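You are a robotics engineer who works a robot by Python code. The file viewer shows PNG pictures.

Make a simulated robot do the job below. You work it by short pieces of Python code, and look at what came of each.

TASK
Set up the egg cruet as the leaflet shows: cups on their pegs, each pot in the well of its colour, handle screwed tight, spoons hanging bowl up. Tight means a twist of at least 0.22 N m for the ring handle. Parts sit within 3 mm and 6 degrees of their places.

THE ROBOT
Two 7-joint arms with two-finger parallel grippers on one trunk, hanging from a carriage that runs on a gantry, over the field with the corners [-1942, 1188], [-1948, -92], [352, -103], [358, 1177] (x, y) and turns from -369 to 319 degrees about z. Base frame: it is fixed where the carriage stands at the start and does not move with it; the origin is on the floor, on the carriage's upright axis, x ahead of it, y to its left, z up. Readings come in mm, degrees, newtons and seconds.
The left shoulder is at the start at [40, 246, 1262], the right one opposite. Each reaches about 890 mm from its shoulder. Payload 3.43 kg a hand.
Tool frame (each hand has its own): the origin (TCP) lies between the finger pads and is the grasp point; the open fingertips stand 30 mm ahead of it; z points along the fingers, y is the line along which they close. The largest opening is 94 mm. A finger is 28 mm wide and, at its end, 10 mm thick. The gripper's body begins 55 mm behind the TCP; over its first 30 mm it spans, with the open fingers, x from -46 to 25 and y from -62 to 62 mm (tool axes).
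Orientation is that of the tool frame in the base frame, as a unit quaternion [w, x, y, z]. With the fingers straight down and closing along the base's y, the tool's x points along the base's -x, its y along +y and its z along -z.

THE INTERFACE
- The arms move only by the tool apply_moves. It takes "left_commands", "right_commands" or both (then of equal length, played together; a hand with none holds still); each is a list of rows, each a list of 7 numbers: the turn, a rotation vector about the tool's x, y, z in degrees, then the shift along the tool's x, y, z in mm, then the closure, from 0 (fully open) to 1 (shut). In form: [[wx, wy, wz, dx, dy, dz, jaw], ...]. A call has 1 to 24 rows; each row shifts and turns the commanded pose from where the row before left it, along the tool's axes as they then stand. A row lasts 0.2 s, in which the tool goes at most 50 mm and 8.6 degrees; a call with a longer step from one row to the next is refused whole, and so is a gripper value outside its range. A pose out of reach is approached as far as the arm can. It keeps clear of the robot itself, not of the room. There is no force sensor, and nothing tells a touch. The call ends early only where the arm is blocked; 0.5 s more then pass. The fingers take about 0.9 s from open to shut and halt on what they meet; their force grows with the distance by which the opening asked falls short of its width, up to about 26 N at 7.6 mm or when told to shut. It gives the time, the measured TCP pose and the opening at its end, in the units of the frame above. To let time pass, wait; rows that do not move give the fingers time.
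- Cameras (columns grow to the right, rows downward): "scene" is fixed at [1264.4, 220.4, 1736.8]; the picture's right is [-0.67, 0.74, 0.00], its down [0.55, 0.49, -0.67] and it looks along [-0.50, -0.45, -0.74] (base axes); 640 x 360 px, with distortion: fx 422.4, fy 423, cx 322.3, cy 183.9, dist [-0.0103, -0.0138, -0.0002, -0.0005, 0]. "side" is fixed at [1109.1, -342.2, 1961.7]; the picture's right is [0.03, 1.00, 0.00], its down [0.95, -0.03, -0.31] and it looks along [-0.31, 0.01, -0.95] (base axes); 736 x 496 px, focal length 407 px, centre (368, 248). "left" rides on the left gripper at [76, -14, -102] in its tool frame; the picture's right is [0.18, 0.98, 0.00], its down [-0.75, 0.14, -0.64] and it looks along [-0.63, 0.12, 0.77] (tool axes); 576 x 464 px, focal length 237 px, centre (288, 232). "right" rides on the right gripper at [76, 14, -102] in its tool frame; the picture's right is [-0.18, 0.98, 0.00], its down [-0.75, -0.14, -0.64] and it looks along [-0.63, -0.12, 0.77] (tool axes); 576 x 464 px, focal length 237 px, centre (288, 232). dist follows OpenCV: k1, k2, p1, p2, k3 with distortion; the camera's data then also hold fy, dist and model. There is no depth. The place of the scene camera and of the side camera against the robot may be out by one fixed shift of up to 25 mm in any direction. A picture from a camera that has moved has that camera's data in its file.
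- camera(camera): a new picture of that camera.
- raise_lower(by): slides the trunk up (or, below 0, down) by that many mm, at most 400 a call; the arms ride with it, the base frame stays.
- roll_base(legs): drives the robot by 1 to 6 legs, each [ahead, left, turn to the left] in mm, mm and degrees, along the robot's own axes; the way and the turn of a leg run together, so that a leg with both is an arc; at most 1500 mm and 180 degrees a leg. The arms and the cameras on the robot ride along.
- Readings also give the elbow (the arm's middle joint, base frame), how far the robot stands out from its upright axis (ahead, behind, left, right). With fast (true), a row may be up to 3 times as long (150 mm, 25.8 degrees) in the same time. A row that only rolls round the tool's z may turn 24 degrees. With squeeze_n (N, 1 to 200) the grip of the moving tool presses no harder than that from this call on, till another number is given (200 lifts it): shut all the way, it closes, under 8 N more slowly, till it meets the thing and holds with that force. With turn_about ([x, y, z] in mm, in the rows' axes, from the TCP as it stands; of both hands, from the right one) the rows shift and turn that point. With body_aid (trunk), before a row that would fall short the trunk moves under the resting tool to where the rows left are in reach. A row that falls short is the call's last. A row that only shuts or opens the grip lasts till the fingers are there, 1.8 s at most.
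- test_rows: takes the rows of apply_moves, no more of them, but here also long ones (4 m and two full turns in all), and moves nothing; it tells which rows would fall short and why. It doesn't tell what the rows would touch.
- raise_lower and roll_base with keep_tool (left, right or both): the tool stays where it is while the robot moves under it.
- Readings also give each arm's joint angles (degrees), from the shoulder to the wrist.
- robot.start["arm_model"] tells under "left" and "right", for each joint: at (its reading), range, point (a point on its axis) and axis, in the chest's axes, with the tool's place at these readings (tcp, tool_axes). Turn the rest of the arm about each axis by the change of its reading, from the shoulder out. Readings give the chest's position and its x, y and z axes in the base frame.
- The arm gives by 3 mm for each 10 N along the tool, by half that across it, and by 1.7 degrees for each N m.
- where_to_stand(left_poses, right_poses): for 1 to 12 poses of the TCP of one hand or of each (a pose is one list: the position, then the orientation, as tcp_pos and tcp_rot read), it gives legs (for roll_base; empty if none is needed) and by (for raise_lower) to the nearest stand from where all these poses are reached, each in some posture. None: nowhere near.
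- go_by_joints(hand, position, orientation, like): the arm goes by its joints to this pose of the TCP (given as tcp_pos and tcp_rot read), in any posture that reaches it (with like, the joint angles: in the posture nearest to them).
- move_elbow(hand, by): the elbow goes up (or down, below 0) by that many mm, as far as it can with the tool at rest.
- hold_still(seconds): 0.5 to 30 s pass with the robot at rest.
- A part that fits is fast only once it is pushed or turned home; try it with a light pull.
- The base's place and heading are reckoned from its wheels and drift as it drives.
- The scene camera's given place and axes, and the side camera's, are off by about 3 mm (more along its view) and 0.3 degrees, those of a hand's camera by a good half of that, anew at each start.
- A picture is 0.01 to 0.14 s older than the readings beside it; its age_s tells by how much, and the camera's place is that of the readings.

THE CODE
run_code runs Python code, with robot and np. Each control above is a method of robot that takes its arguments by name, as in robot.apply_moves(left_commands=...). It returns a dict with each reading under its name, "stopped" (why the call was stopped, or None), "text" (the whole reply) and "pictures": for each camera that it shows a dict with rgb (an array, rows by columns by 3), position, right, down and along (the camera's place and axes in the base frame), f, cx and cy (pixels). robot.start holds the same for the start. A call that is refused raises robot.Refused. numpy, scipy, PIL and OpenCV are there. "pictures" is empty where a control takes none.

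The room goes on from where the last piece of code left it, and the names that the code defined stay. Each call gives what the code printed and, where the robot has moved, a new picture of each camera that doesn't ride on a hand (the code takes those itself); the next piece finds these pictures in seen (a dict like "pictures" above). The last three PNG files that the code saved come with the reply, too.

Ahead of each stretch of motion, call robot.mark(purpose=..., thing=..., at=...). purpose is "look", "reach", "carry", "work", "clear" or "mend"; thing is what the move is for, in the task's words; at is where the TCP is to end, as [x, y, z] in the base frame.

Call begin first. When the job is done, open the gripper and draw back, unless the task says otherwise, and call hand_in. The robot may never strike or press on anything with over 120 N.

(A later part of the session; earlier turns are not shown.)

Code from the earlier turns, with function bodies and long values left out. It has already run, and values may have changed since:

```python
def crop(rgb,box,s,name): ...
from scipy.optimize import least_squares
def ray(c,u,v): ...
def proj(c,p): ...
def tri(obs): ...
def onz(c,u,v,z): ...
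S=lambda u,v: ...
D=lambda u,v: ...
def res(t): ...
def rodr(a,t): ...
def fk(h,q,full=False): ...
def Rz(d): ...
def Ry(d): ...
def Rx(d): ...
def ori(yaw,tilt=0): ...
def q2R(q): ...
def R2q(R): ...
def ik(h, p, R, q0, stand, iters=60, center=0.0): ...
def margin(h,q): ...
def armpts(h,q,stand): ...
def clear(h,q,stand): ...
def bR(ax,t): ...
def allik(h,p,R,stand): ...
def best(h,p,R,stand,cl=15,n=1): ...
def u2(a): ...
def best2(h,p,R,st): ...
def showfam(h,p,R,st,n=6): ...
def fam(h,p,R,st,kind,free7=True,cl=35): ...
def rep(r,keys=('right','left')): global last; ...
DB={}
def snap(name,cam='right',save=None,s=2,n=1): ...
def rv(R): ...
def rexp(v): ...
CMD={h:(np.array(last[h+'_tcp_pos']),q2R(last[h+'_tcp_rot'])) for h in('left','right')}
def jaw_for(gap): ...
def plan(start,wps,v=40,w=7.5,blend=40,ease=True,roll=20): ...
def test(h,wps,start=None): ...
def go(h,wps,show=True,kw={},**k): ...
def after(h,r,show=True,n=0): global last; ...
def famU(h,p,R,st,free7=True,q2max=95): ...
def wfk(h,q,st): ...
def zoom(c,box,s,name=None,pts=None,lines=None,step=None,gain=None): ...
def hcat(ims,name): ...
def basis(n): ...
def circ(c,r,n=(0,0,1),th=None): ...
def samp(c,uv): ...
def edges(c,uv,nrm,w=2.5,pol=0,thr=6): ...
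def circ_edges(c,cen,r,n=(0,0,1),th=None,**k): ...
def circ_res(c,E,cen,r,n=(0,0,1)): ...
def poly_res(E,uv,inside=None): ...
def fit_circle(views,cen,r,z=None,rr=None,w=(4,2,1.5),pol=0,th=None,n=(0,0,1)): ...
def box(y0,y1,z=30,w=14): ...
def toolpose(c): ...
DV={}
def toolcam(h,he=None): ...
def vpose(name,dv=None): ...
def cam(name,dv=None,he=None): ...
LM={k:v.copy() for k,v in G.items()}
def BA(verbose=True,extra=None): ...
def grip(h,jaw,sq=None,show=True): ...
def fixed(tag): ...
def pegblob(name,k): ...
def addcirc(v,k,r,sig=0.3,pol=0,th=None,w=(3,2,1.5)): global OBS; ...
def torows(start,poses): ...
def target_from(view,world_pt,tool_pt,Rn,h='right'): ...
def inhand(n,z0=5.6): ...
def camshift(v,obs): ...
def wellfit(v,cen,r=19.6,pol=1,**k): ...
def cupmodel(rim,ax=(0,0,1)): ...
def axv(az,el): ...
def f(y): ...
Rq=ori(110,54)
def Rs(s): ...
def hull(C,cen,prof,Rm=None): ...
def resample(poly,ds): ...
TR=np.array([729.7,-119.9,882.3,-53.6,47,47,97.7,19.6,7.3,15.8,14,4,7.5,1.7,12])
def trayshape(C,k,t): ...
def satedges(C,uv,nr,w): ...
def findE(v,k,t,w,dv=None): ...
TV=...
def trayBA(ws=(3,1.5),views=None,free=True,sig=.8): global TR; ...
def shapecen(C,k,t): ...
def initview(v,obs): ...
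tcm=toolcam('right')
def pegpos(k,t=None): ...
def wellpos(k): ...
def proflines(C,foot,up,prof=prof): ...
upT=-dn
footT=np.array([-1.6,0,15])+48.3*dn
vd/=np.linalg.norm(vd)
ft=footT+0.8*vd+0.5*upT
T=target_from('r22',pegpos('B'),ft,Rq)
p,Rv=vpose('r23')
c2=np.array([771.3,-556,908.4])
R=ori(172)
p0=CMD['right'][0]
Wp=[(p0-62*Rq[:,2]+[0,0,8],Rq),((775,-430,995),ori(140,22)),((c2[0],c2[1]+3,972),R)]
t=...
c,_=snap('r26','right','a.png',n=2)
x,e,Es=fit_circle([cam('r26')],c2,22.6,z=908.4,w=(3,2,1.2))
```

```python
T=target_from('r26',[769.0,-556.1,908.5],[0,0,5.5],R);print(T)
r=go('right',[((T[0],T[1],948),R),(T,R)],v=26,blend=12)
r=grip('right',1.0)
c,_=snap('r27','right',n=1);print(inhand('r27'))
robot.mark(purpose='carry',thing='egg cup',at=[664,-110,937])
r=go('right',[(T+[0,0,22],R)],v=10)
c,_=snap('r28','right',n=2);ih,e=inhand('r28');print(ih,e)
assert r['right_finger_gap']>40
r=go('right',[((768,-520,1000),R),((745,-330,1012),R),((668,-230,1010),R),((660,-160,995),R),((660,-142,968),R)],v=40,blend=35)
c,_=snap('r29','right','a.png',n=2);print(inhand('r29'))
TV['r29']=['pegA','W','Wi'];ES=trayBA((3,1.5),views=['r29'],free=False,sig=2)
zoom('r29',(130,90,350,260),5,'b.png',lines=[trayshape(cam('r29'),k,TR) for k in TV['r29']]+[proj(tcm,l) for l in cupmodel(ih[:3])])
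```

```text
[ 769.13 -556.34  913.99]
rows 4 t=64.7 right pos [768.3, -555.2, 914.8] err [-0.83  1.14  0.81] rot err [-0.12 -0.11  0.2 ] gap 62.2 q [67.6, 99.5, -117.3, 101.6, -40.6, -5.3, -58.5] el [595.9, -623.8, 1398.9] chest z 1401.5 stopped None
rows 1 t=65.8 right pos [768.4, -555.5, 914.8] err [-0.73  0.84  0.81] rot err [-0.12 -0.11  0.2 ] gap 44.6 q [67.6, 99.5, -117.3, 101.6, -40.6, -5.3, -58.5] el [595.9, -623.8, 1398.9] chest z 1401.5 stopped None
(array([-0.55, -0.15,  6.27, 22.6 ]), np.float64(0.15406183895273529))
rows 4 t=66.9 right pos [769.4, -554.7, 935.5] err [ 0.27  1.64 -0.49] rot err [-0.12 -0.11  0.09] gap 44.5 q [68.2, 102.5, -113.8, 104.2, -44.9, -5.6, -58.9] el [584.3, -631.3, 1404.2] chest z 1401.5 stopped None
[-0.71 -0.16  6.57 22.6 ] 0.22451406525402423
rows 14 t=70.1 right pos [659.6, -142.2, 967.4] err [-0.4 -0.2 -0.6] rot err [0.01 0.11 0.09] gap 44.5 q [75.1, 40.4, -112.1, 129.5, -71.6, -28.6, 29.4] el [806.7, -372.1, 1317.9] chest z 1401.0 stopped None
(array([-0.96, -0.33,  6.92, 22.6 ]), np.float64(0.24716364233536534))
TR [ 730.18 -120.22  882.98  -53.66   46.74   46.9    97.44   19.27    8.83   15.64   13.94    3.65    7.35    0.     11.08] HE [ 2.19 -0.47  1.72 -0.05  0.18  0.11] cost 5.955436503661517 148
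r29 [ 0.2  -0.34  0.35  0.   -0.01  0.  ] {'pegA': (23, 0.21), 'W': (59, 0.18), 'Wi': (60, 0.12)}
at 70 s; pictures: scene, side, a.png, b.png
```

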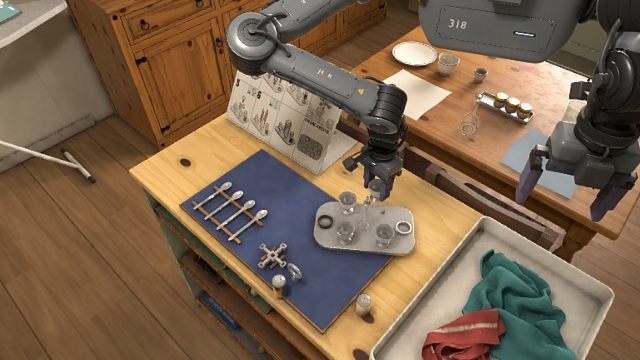

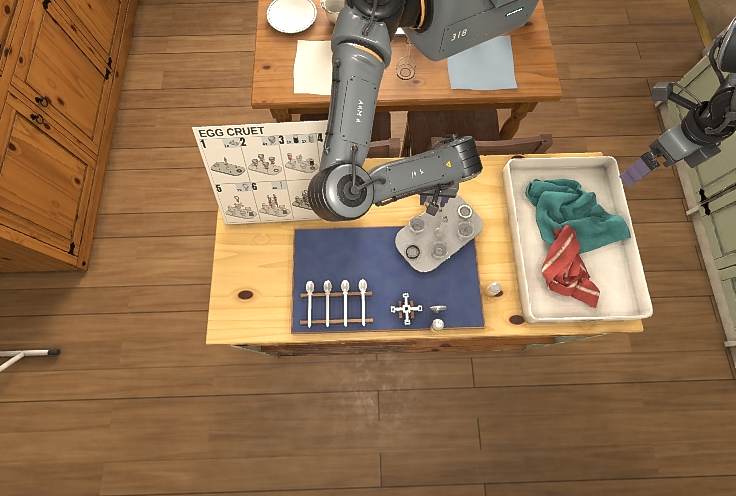

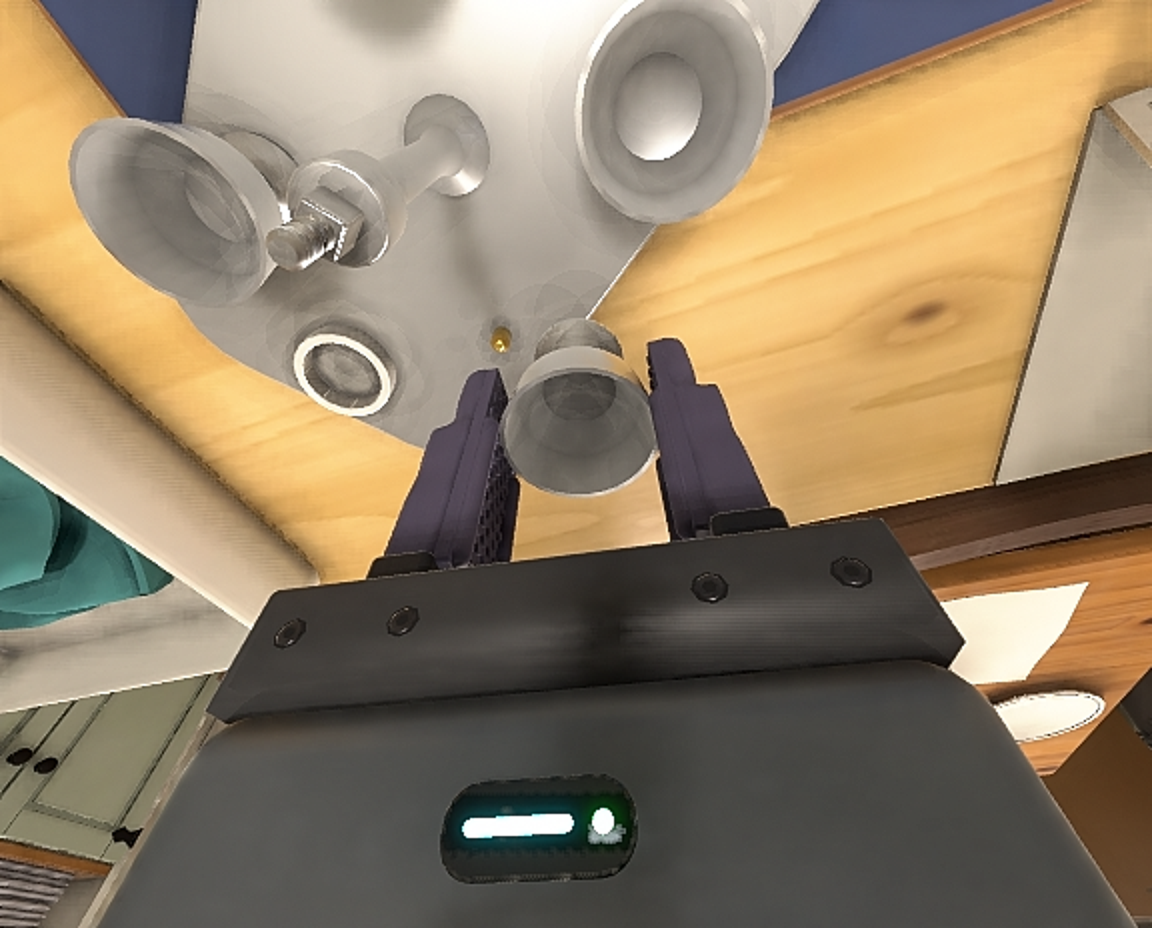

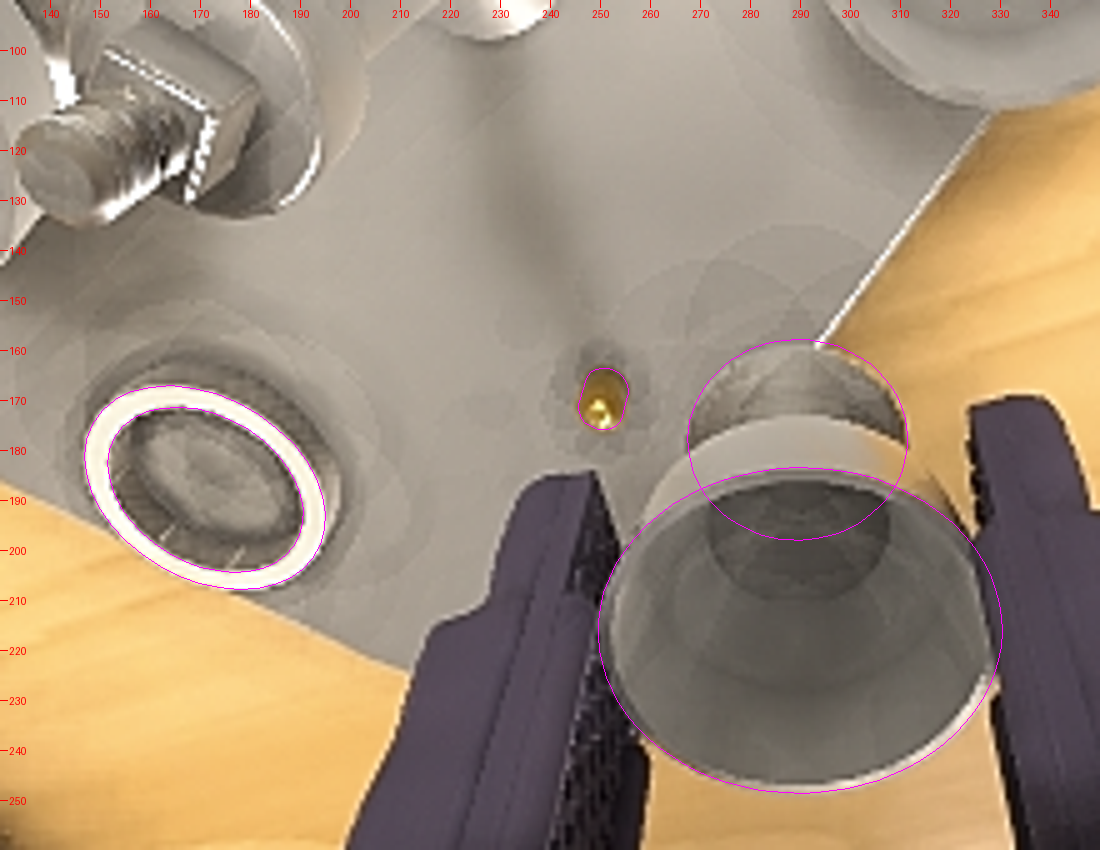

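```python
T=target_from('r29',pegpos('A'),[-0.7,-0.1,6.5+48.0],R);print(T)
r=go('right',[(T+[0,0,22],R),(T+[0,0,10],R)],v=14,blend=7)
r=go('right',[(T+[0,0,-0.2],R)],v=5)
c,_=snap('r30','right',n=2);print(inhand('r30',6.5))
TV['r30']=['W','Wi','post'];ES=trayBA((3,1.5),views=['r30'],free=False,sig=2)
p,Rv=vpose('r30');print('foot rel peg',p+Rv@[-0.7,-0.1,54.5]-pegpos('A'))
zoom('r30',(130,10,380,260),4.5,'b.png',lines=[trayshape(cam('r30'),k,TR) for k in TV['r30']]+[proj(tcm,l) for l in cupmodel(ih[:3])])
```

```text
[ 665.3  -110.46  937.77]
rows 5 t=71.5 right pos [664.4, -109.2, 946.2] err [-0.9   1.26 -1.57] rot err [0.01 0.11 0.09] gap 44.5 q [73.4, 34.6, -112.2, 122.5, -69.6, -28.1, 28.1] el [810.3, -339.2, 1306.3] chest z 1403.3 stopped None
rows 4 t=72.6 right pos [664.7, -110.3, 938.4] err [-0.6   0.16  0.83] rot err [0.01 0.11 0.09] gap 44.5 q [72.3, 34.5, -112.6, 121.0, -68.4, -28.9, 26.6] el [807.8, -341.0, 1302.7] chest z 1403.3 stopped None
(array([-1.  , -0.54,  7.2 , 22.6 ]), np.float64(0.3100626296160578))
TR [ 730.18 -120.22  882.98  -53.66   46.74   46.9    97.44   19.27    8.83   15.64   13.94    3.65    7.35    0.     11.08] HE [ 2.19 -0.47  1.72 -0.05  0.18  0.11] cost 9.159097684761816 175
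r30 [ 0.34 -0.82  0.39 -0.02 -0.02  0.06] {'W': (56, 0.18), 'Wi': (61, 0.11), 'post': (52, 0.23)}
foot rel peg [-0.12 -0.48  0.6 ]
at 73 s; pictures: scene, side, b.png
```

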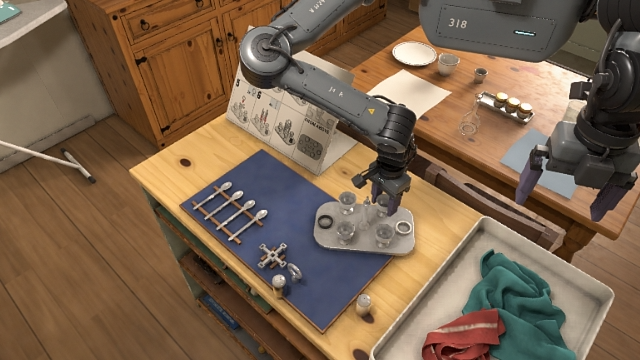

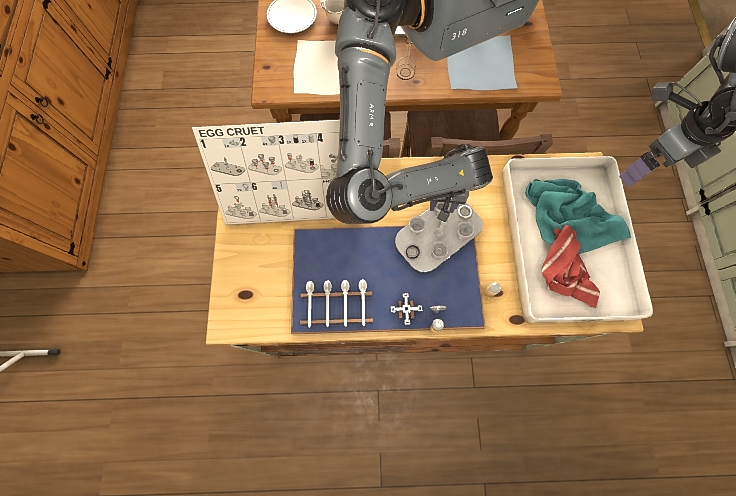

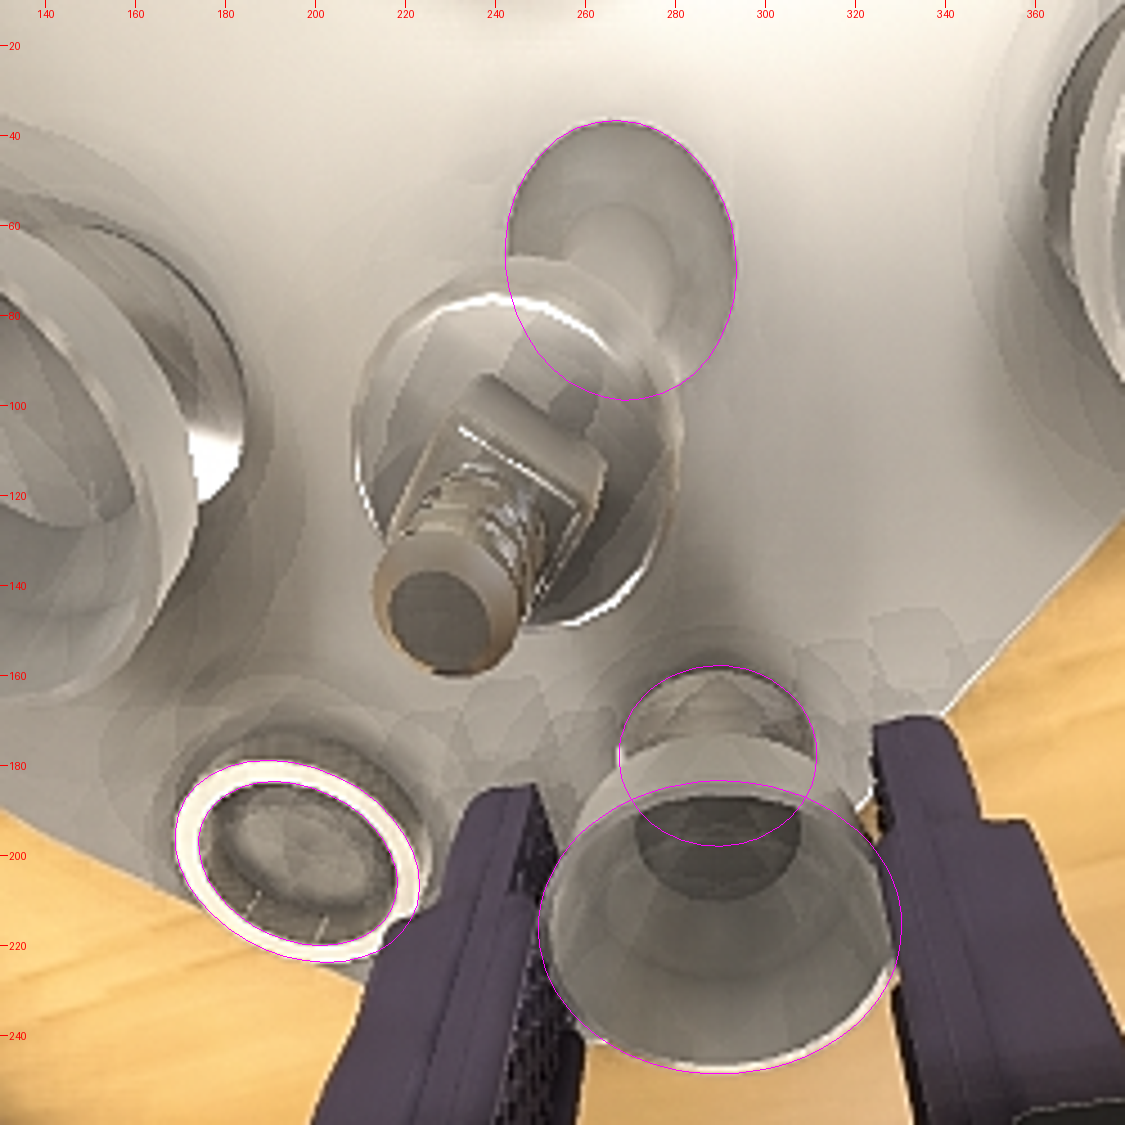

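```python
robot.mark(purpose='clear',thing='egg cup',at=[670,-120,1020])
r=grip('right',jaw_for(60))
p0=CMD['right'][0];pp=LM['pepper'];R=ori(180)
Wp=[((p0[0],p0[1],1010),ori(172)),((715,-175,1045),ori(174)),((900,-170,1030),ori(178),jaw_for(52)),((pp[0]-3,pp[1],985),R)]
t=test('right',Wp+[((pp[0],pp[1],920),R),((pp[0],pp[1],1000),R),((860,-220,1000),ori(140)),((788,-199,960),ori(127)),((788,-199,930),ori(127))]);print(t)
assert 'every row' in t
robot.mark(purpose='reach',thing='black pot',at=[992,-152,922])
r=go('right',Wp,v=40,blend=30)
c,_=snap('r31','right','a.png',n=2)
```

```text
rows 1 t=73.3 right pos [664.9, -110.4, 938.4] err [-0.4   0.06  0.83] rot err [0.01 0.11 0.09] gap 60.4 q [72.3, 34.5, -112.6, 121.0, -68.4, -28.9, 26.6] el [807.8, -341.0, 1302.7] chest z 1403.3 stopped None
every row is in reach
rows 13 t=76.6 right pos [989.8, -151.7, 986.4] err [0.37 0.08 1.4 ] rot err [ 0.23 -0.11  0.11] gap 52.4 q [88.9, 36.8, -117.8, 72.5, -62.2, 7.4, -27.5] el [820.0, -349.3, 1383.1] chest z 1400.4 stopped None
at 77 s; pictures: scene, side, a.png
```

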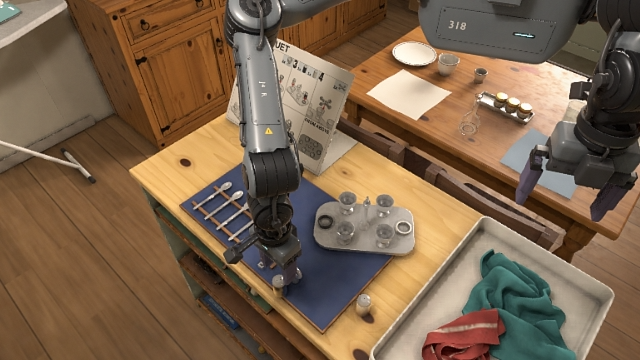

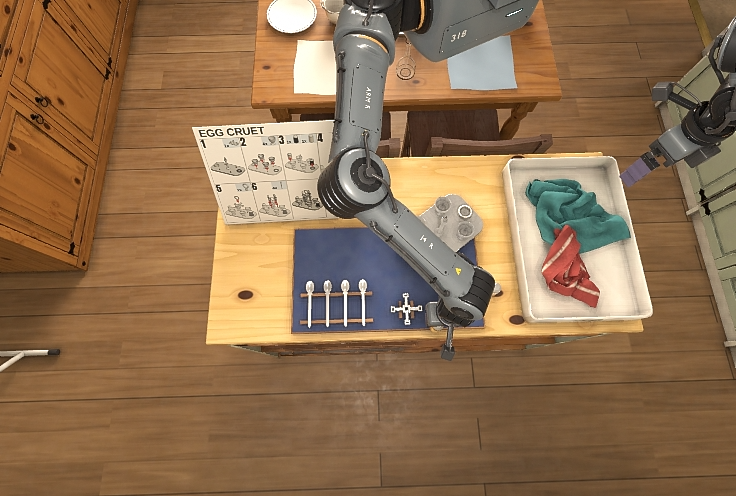

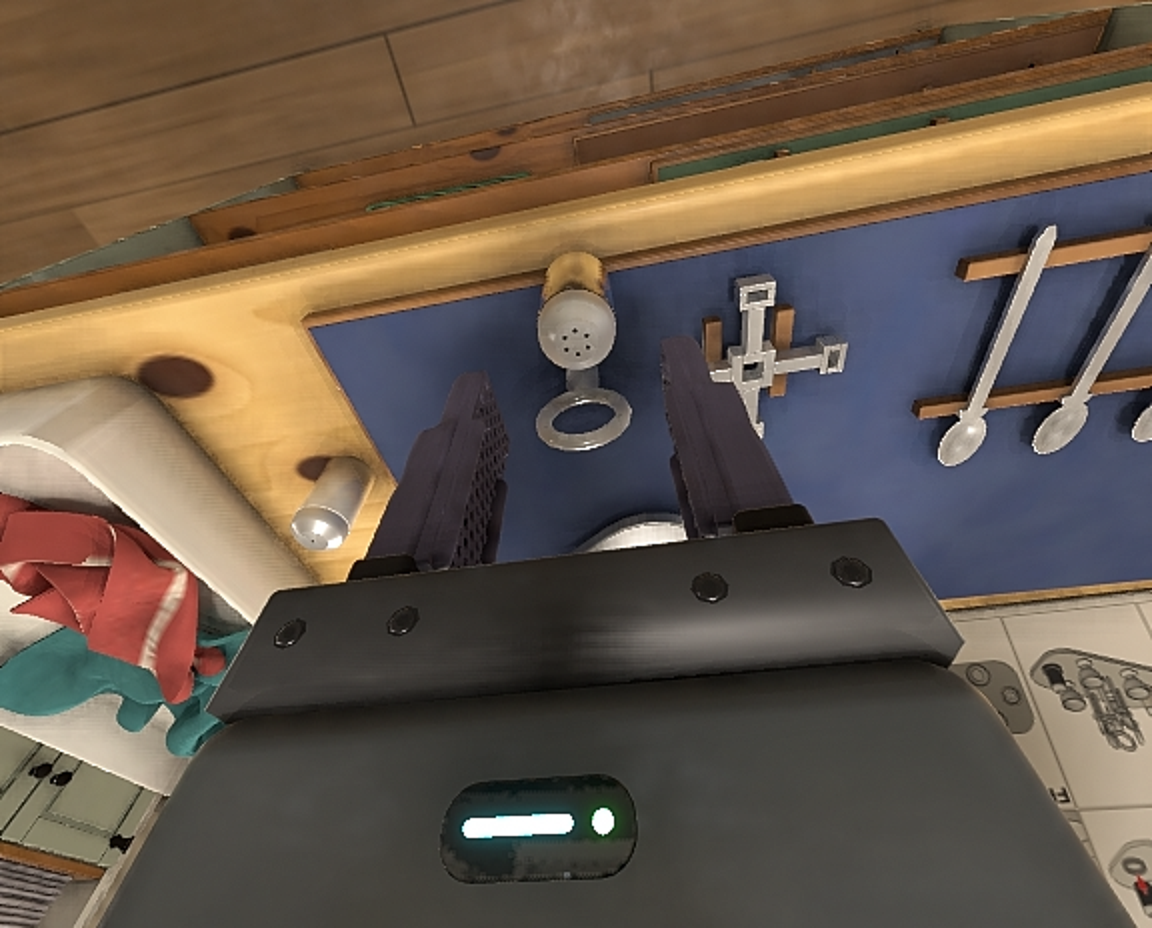

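```python
hcat([zoom('r31',(255,115,325,235),7.5),zoom('l0',(5,35,70,100),7.5)],'a.png')
hcat([zoom('r31',(135,220,195,285),8),zoom('r22',(70,145,130,210),8),zoom('l0',(128,70,172,110),8)],'b.png')
```

```text
at 77 s; pictures: a.png, b.png
```

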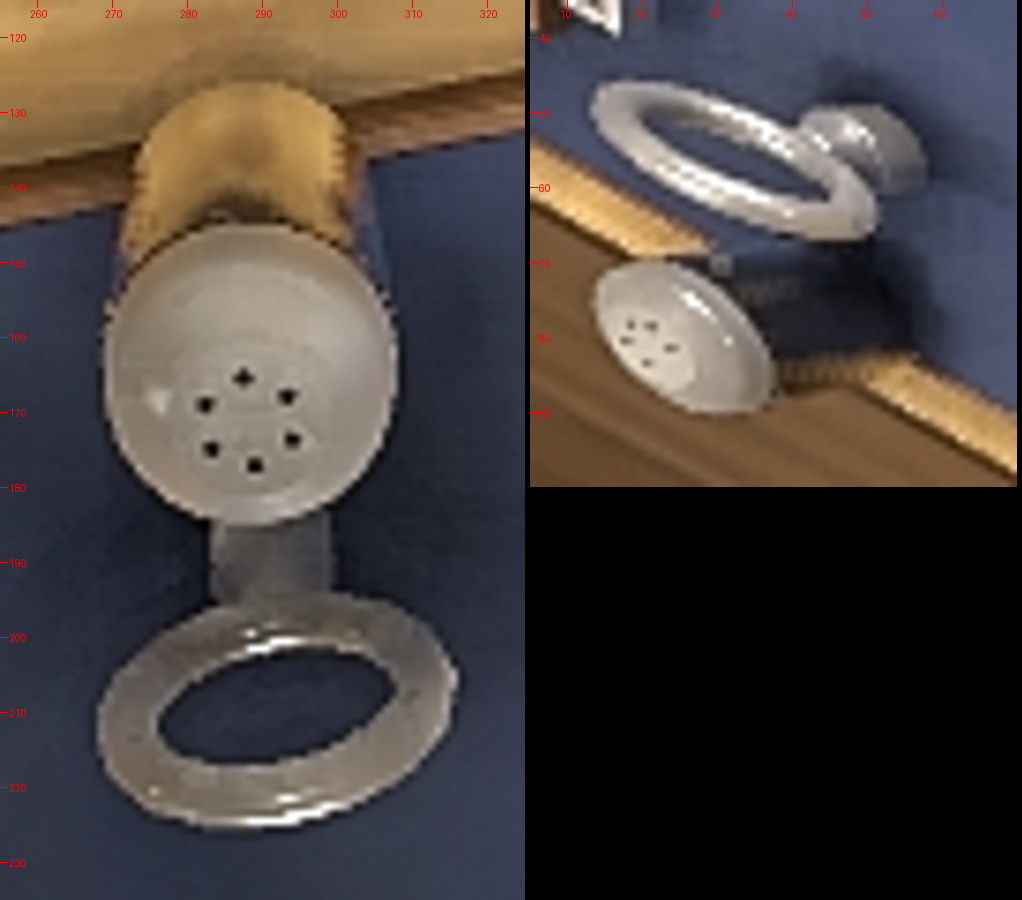

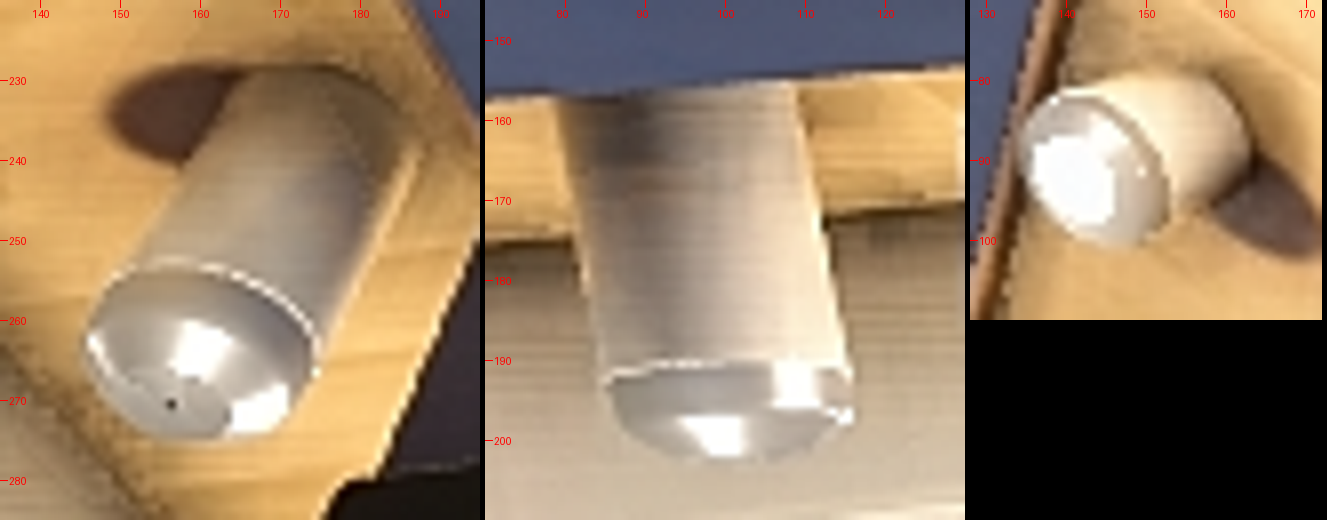

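```python
pt,e=tri([(cam('r31'),288.2,171.3),(cam('l0'),21.0,80.9)]);print('pepper top',pt,e)
stp,e=tri([(cam('r31'),156.4,270.5),(cam('r22'),100.3,202)]);print('salt top',stp,e)
C=cam('r31')
for H in(50,54,58):
    p=onz(C,288.2,171.3,871.8+H);print(H,p)
def potlines(C,b,H,r=14.5): return [hull(C,b,[(r,0),(r,H-12)]),hull(C,b,[(r+.3,H-12),(r+.3,H-6),(7.5,H)])]
E1=np.array([(274.5,133),(279,127.8),(286,125.8),(294,127.3),(299.7,132)])
E2=np.array([(287,144.9),(276,148.5),(270,157),(268.8,165),(271.5,175),(278,182.5),(288,185),(298,182),(305.5,174.5),(308,164),(305,154),(297,147)])
def f(y):
    b=np.array([y[0],y[1],871.8]);H=y[2]
    return np.r_[proj(C,b+[0,0,H])-[288.2,171.3],poly_res(E1,hull(C,b,[(y[3],0),(y[3],H-12)])),poly_res(E2,hull(C,b,[(y[3]+.3,H-y[4]),(y[3]+.3,H-y[4]+5)])),(proj(cam('l0'),b+[0,0,H])-[21,80.9])*.3]
s=least_squares(f,[992,-152,54,14.5,12]);print(s.x,s.fun);pep=s.x
```

```text
pepper top [ 993.76 -151.41  927.78] [0.33 0.33]
salt top [901.67  11.13 916.09] [0.19 0.19]
50 [ 991.18 -150.62  921.8 ]
54 [ 993.05 -150.98  925.8 ]
58 [ 994.92 -151.34  929.8 ]
[ 995.17 -151.24   58.35   14.1    11.92] [-0.2  -0.08 -0.45 -0.79 -0.16  0.34  0.74  0.1  -0.25  0.13  0.47  0.64 -0.36 -0.29  0.13  0.09 -0.33 -0.18  0.1  -0.26  0.39]
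at 77 s; pictures: none, as the robot has not moved
```

```python
T=target_from('r31',[994.2,-151.3,928],[0,0,-4],R);print(T)
r=go('right',[((T[0],T[1],962),R),(T,R)],v=24,blend=12)
c,_=snap('r32','right',n=2)
r=grip('right',1.0)
c,_=snap('r33','right',n=2)
robot.mark(purpose='carry',thing='black pot',at=[788,-199,935])
r=go('right',[(T+[0,0,20],R)],v=10)
c,_=snap('r34','right',n=2)
hcat([zoom(v,(240,145,340,270),4.5) for v in('r32','r33','r34')],'a.png')
```

```text
[ 993.81 -151.52  923.19]
rows 4 t=77.7 right pos [992.8, -150.2, 924.2] err [-1.01  1.32  1.01] rot err [ 0.23 -0.    0.11] gap 52.4 q [81.8, 31.9, -120.5, 62.9, -55.3, 8.7, -29.6] el [821.6, -323.8, 1344.9] chest z 1404.5 stopped None
rows 1 t=78.9 right pos [993.0, -150.6, 924.4] err [-0.81  0.92  1.21] rot err [ 0.23 -0.11  0.  ] gap 29.2 q [81.8, 32.0, -120.4, 63.0, -55.3, 8.6, -29.6] el [821.6, -323.8, 1344.9] chest z 1404.5 stopped None
rows 4 t=80.1 right pos [991.6, -152.3, 943.7] err [-2.21 -0.78  0.51] rot err [ 0.23 -0.11  0.  ] gap 29.2 q [84.0, 33.5, -119.7, 66.0, -57.3, 8.1, -29.0] el [822.3, -330.0, 1355.9] chest z 1404.5 stopped None
at 80 s; pictures: scene, side, a.png
```

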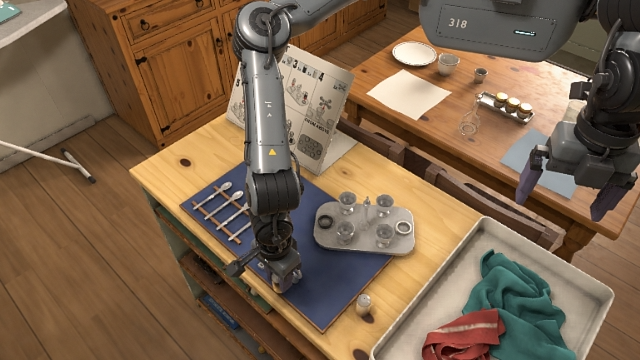

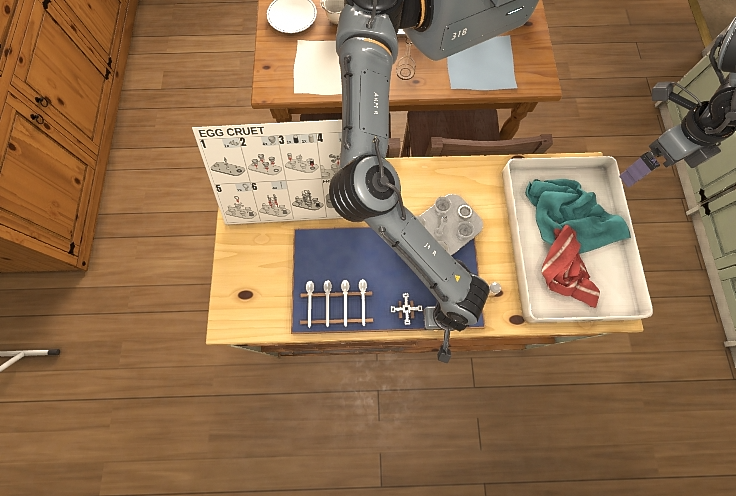

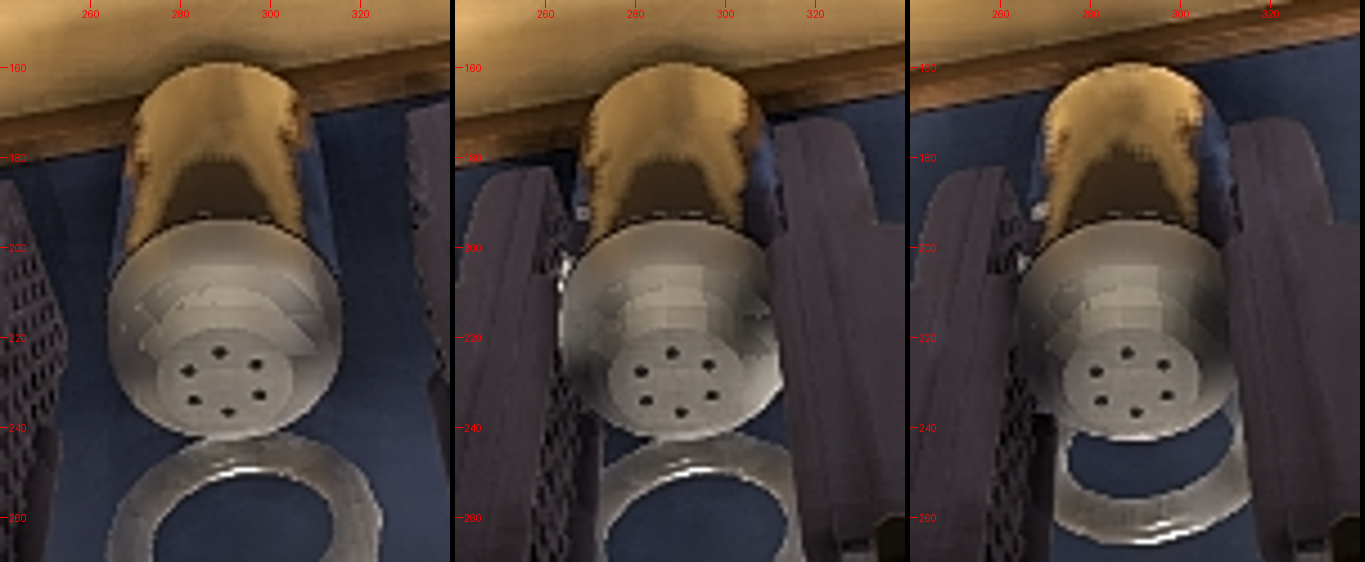

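```python
pt,e=tri([(cam('r31'),288.2,171.3),(cam('r32'),289.7,230.2),(cam('l0'),21.0,80.9)]);print('top',pt,e)
p,Rv=vpose('r32');print('in tool',Rv.T@(pt-p))
o,d=ray(tcm,289.3,230.2);print('y=0 ray',o-d*o[1]/d[1])
C=dict(tcm,rgb=DB['r34']['rgb'])
E1=np.array([(270.7,168),(274,163.5),(280,160.2),(289,158.9),(297,160.4),(303,164.5)])
E2=np.array([(289,193.8),(277,196.5),(268,204),(301,196.5),(273,237),(281,241.5),(289,242.8),(298,241.3),(306,237)])
def f(y):
    top=np.array([y[0],y[1],y[2]]);H=y[3]
    return np.r_[proj(tcm,top)-[289.3,230.2],circ_res(tcm,E1,top+[0,0,H],y[4]),poly_res(E2,hull(tcm,top,[(14.7,12),(14.7,7)]))*.5,(y[4]-14.5)*3,y[1]*3,(y[2]+H-(p[2]-871.8))*1.0]
s=least_squares(f,[0,0,-4,56,14.5]);print(s.x,s.fun);pin=s.x
R=ori(127)
Wp=[((990,-152,1000),ori(178)),((880,-240,1000),ori(145)),((805,-222,968),R)]
r=go('right',Wp,v=38,blend=30)
c,_=snap('r35','right','a.png',n=2)
```

```text
top [ 993.69 -151.13  928.05] [0.37 0.41 0.47]
in tool [ 0.6   0.23 -4.23]
y=0 ray [ 2.68  0.   -6.91]
[ 1.45 -0.21 -5.54 57.49 14.52] [ 0.03  0.19 -0.36 -0.73 -0.27  0.3   0.3   0.67  0.05  0.11  0.48  0.23  0.43 -0.11 -0.27 -0.09  0.27  0.05 -0.62 -0.07]
rows 10 t=82.5 right pos [803.3, -222.0, 969.0] err [-1.7  0.   1. ] rot err [-0.05 -0.1   0.13] gap 29.2 q [82.1, 59.5, -113.7, 115.6, -63.6, -16.4, 40.7] el [774.7, -476.9, 1362.6] chest z 1401.9 stopped None
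at 83 s; pictures: scene, side, a.png
```

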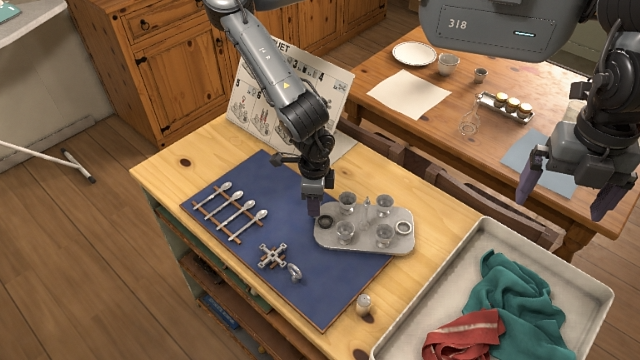

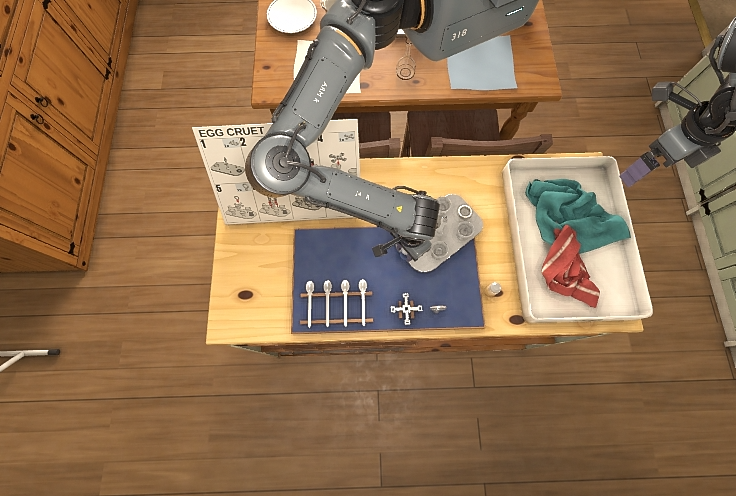

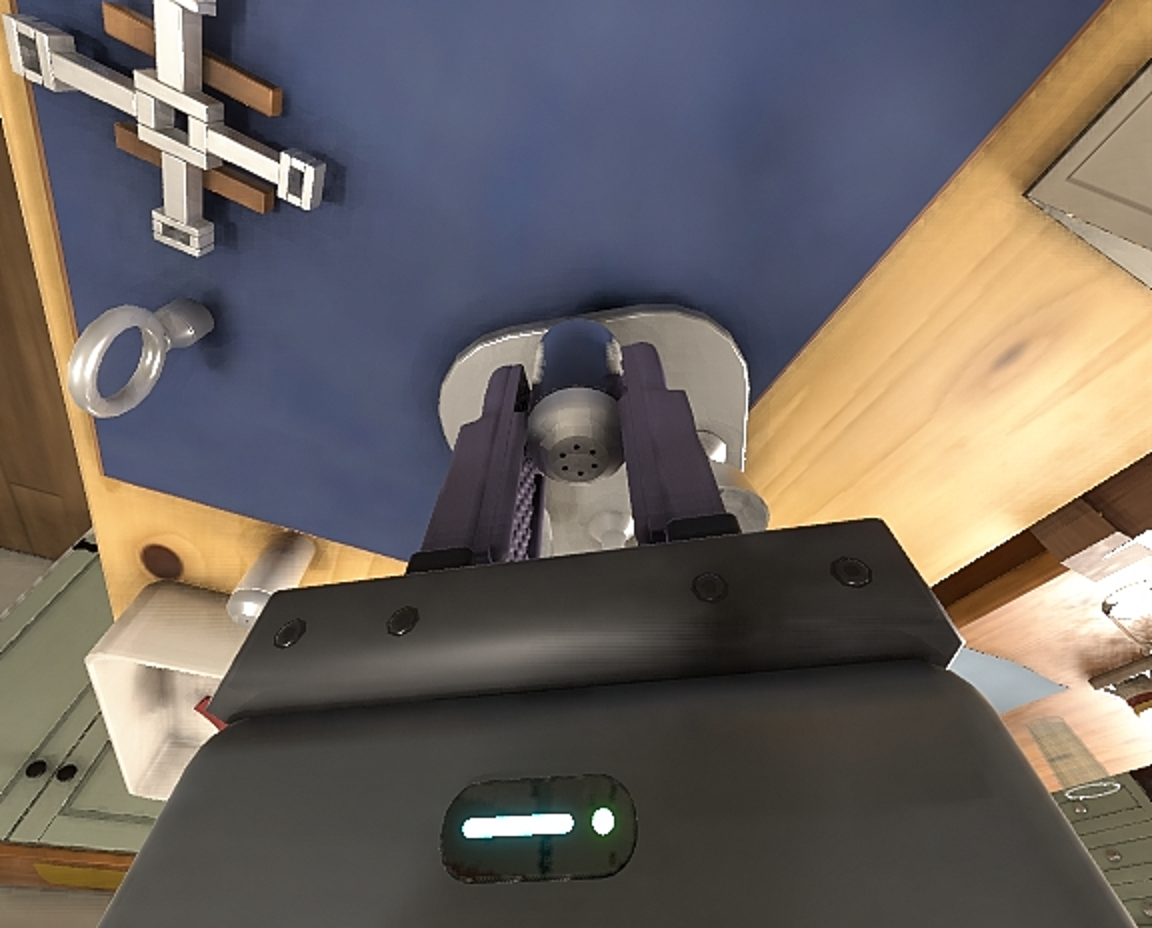

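```python
pb=np.array([1.2,-0.1,52.0])
T=wellpos('K')-R@pb+[0.3,0,0];print(T)
r=go('right',[(T+[0,0,25],R),(T+[0,0,15],R)],v=16,blend=8)
c,_=snap('r36','right',n=2)
def wl(C,k): w=wellpos(k);return [proj(C,circ(w+[0,0,z],r_)) for r_,z in((TR[7],0),(TR[7],TR[8]),(TR[9],TR[8]))]
hcat([zoom('r36',(245,135,335,215),7.5,gain=1),zoom('r36',(245,135,335,215),7.5,gain=1,lines=wl(cam('r36'),'K')+[proj(tcm,circ(pb,14.5))])],'a.png')
```

```text
[ 787.42 -197.82  934.98]
rows 4 t=83.6 right pos [786.2, -196.7, 951.0] err [-1.22  1.12  1.02] rot err [0.05 0.1  0.18] gap 29.2 q [79.5, 54.4, -114.6, 114.5, -61.6, -18.7, 44.2] el [789.3, -450.6, 1354.2] chest z 1405.2 stopped None
at 84 s; pictures: scene, side, a.png
```

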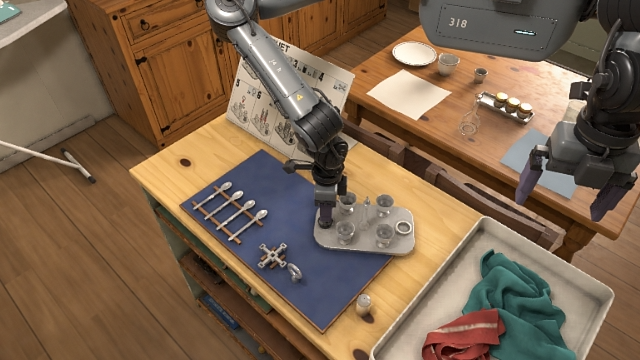

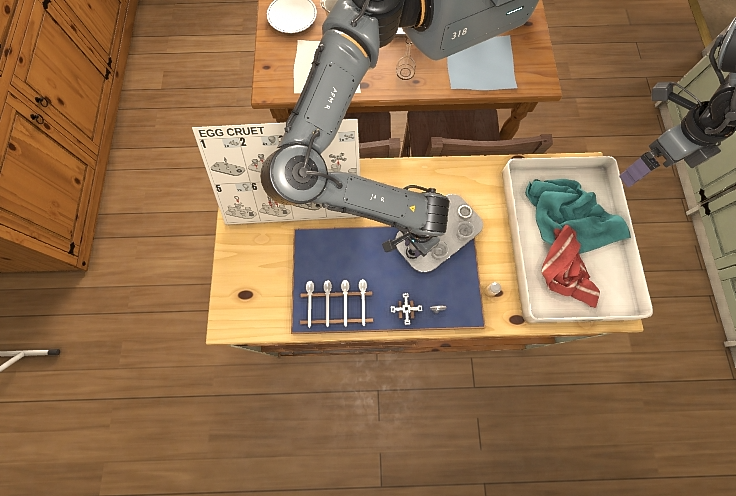

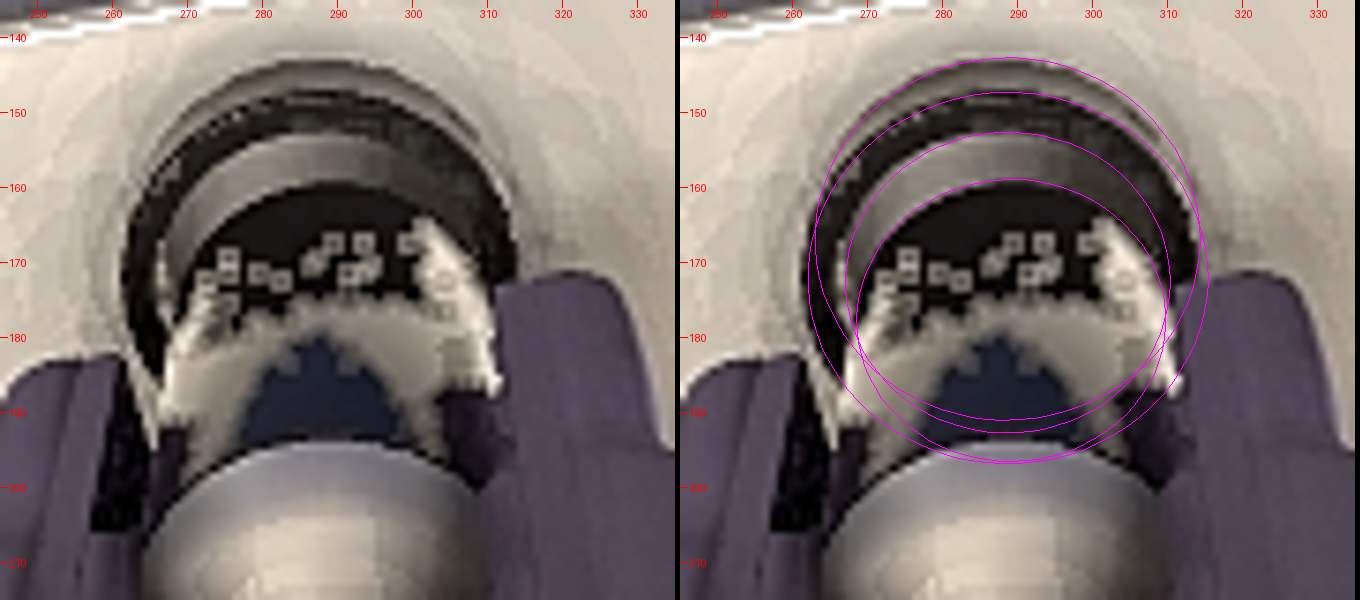

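```python
def wellrel(v,k,pol):
    C=cam(v);w=wellpos(k)+[0,0,TR[8]];p,Rv=vpose(v)
    a0=np.degrees(np.arctan2(Rv[1,0],Rv[0,0]));th=a0+np.arange(-85,86,5)
    E=circ_edges(C,w,TR[7],th=th,w=2.2,pol=pol)
    s=least_squares(lambda y:circ_res(C,E,w+[y[0],y[1],0],TR[7]),[0,0],loss='soft_l1',f_scale=.3)
    return w+np.r_[s.x,-TR[8]],np.median(np.abs(s.fun)),len(E)
w,e,n=wellrel('r36','K',1);p,Rv=vpose('r36');print(w,e,n,'pot base minus well',p+Rv@pb-w)
T=target_from('r36',w,pb,R);print(T,CMD['right'][0])
r=go('right',[(T+[0,0,11],R),(T+[0,0,-0.8],R)],v=5,blend=2)
c,_=snap('r37','right',n=2);c['contact']=True
w2,e,n=wellrel('r37','K',1);p,Rv=vpose('r37');print(w2,e,n,'pot base minus well',p+Rv@pb-w2)
hcat([zoom('r37',(245,135,335,255),6,gain=1),zoom('r37',(245,135,335,255),6,gain=1,lines=wl(cam('r37'),'K')+[proj(tcm,circ(pb,14.5))])],'a.png')
```

```text
[ 788.58 -198.51  882.98] 0.1352303349464759 35 pot base minus well [-1.19  0.22 15.22]
[ 788.57 -198.04  934.75] [ 787.42 -197.82  949.98]
rows 5 t=84.9 right pos [788.5, -197.9, 935.8] err [-0.07  0.14  1.85] rot err [ 0.1  -0.05  0.18] gap 29.2 q [77.7, 53.6, -114.8, 112.3, -59.8, -19.4, 42.7] el [787.5, -446.5, 1345.2] chest z 1405.3 stopped None
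[ 788.24 -198.69  882.98] 0.1471836852114047 32 pot base minus well [0.66 0.02 0.91]
at 85 s; pictures: scene, side, a.png
```

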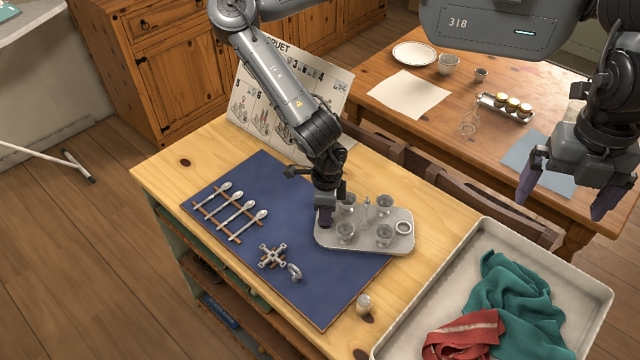

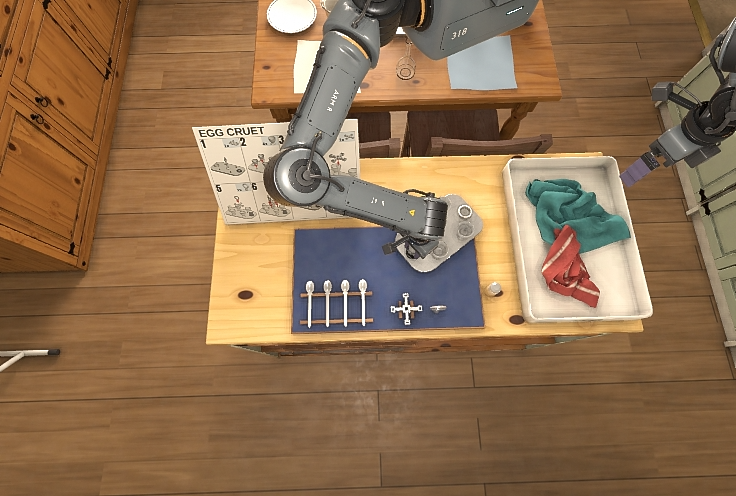

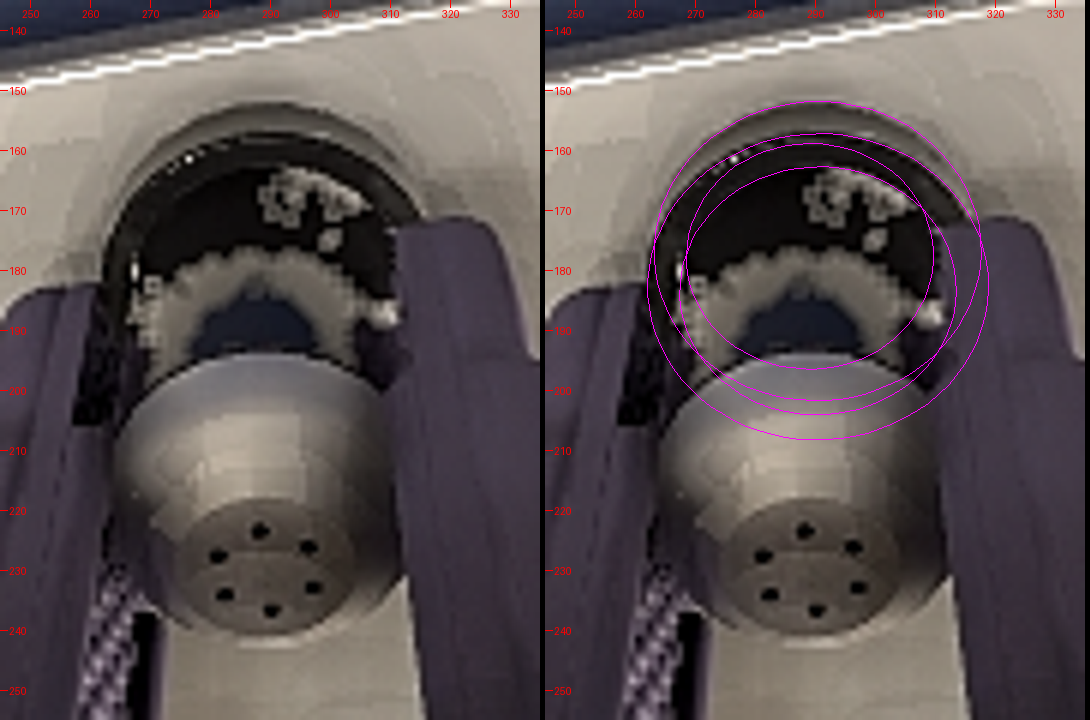

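```python
robot.mark(purpose='clear',thing='black pot',at=[790,-196,1000])
r=grip('right',jaw_for(46))
p0=CMD['right'][0];R=ori(135)
Wp=[((p0[0],p0[1],1008),ori(127)),((870,-70,1005),ori(132),jaw_for(52)),((901.7,11.1,972),R)]
t=test('right',Wp+[((901.7,11.1,912),R),((901.7,11.1,1000),R),((720,20,1010),ori(127)),((672,-42,990),ori(127)),((672,-42,934),ori(127))]);print(t)
assert 'every row' in t
robot.mark(purpose='reach',thing='white pot',at=[902,11,912])
r=go('right',Wp,v=40,blend=28)
c,_=snap('r38','right','a.png',n=2)
zoom('r38',(255,115,325,200),10,'b.png',pts=[proj(cam('r38'),stp)],lines=potlines(cam('r38'),stp-[0,0,56.2],56.2))
```

```text
rows 1 t=85.9 right pos [788.2, -198.8, 934.1] err [-0.37 -0.76  0.15] rot err [ 0.1  -0.05  0.28] gap 46.0 q [77.6, 53.5, -114.9, 112.2, -59.7, -19.4, 42.5] el [789.3, -446.5, 1342.8] chest z 1405.2 stopped None
every row is in reach
rows 10 t=88.9 right pos [900.4, 10.6, 973.3] err [-1.3 -0.5  1.3] rot err [-0.13 -0.32  0.08] gap 51.7 q [83.4, 18.2, -110.4, 70.8, -66.8, 1.0, 33.7] el [813.3, -235.4, 1350.6] chest z 1400.1 stopped None
at 89 s; pictures: scene, side, a.png, b.png
```

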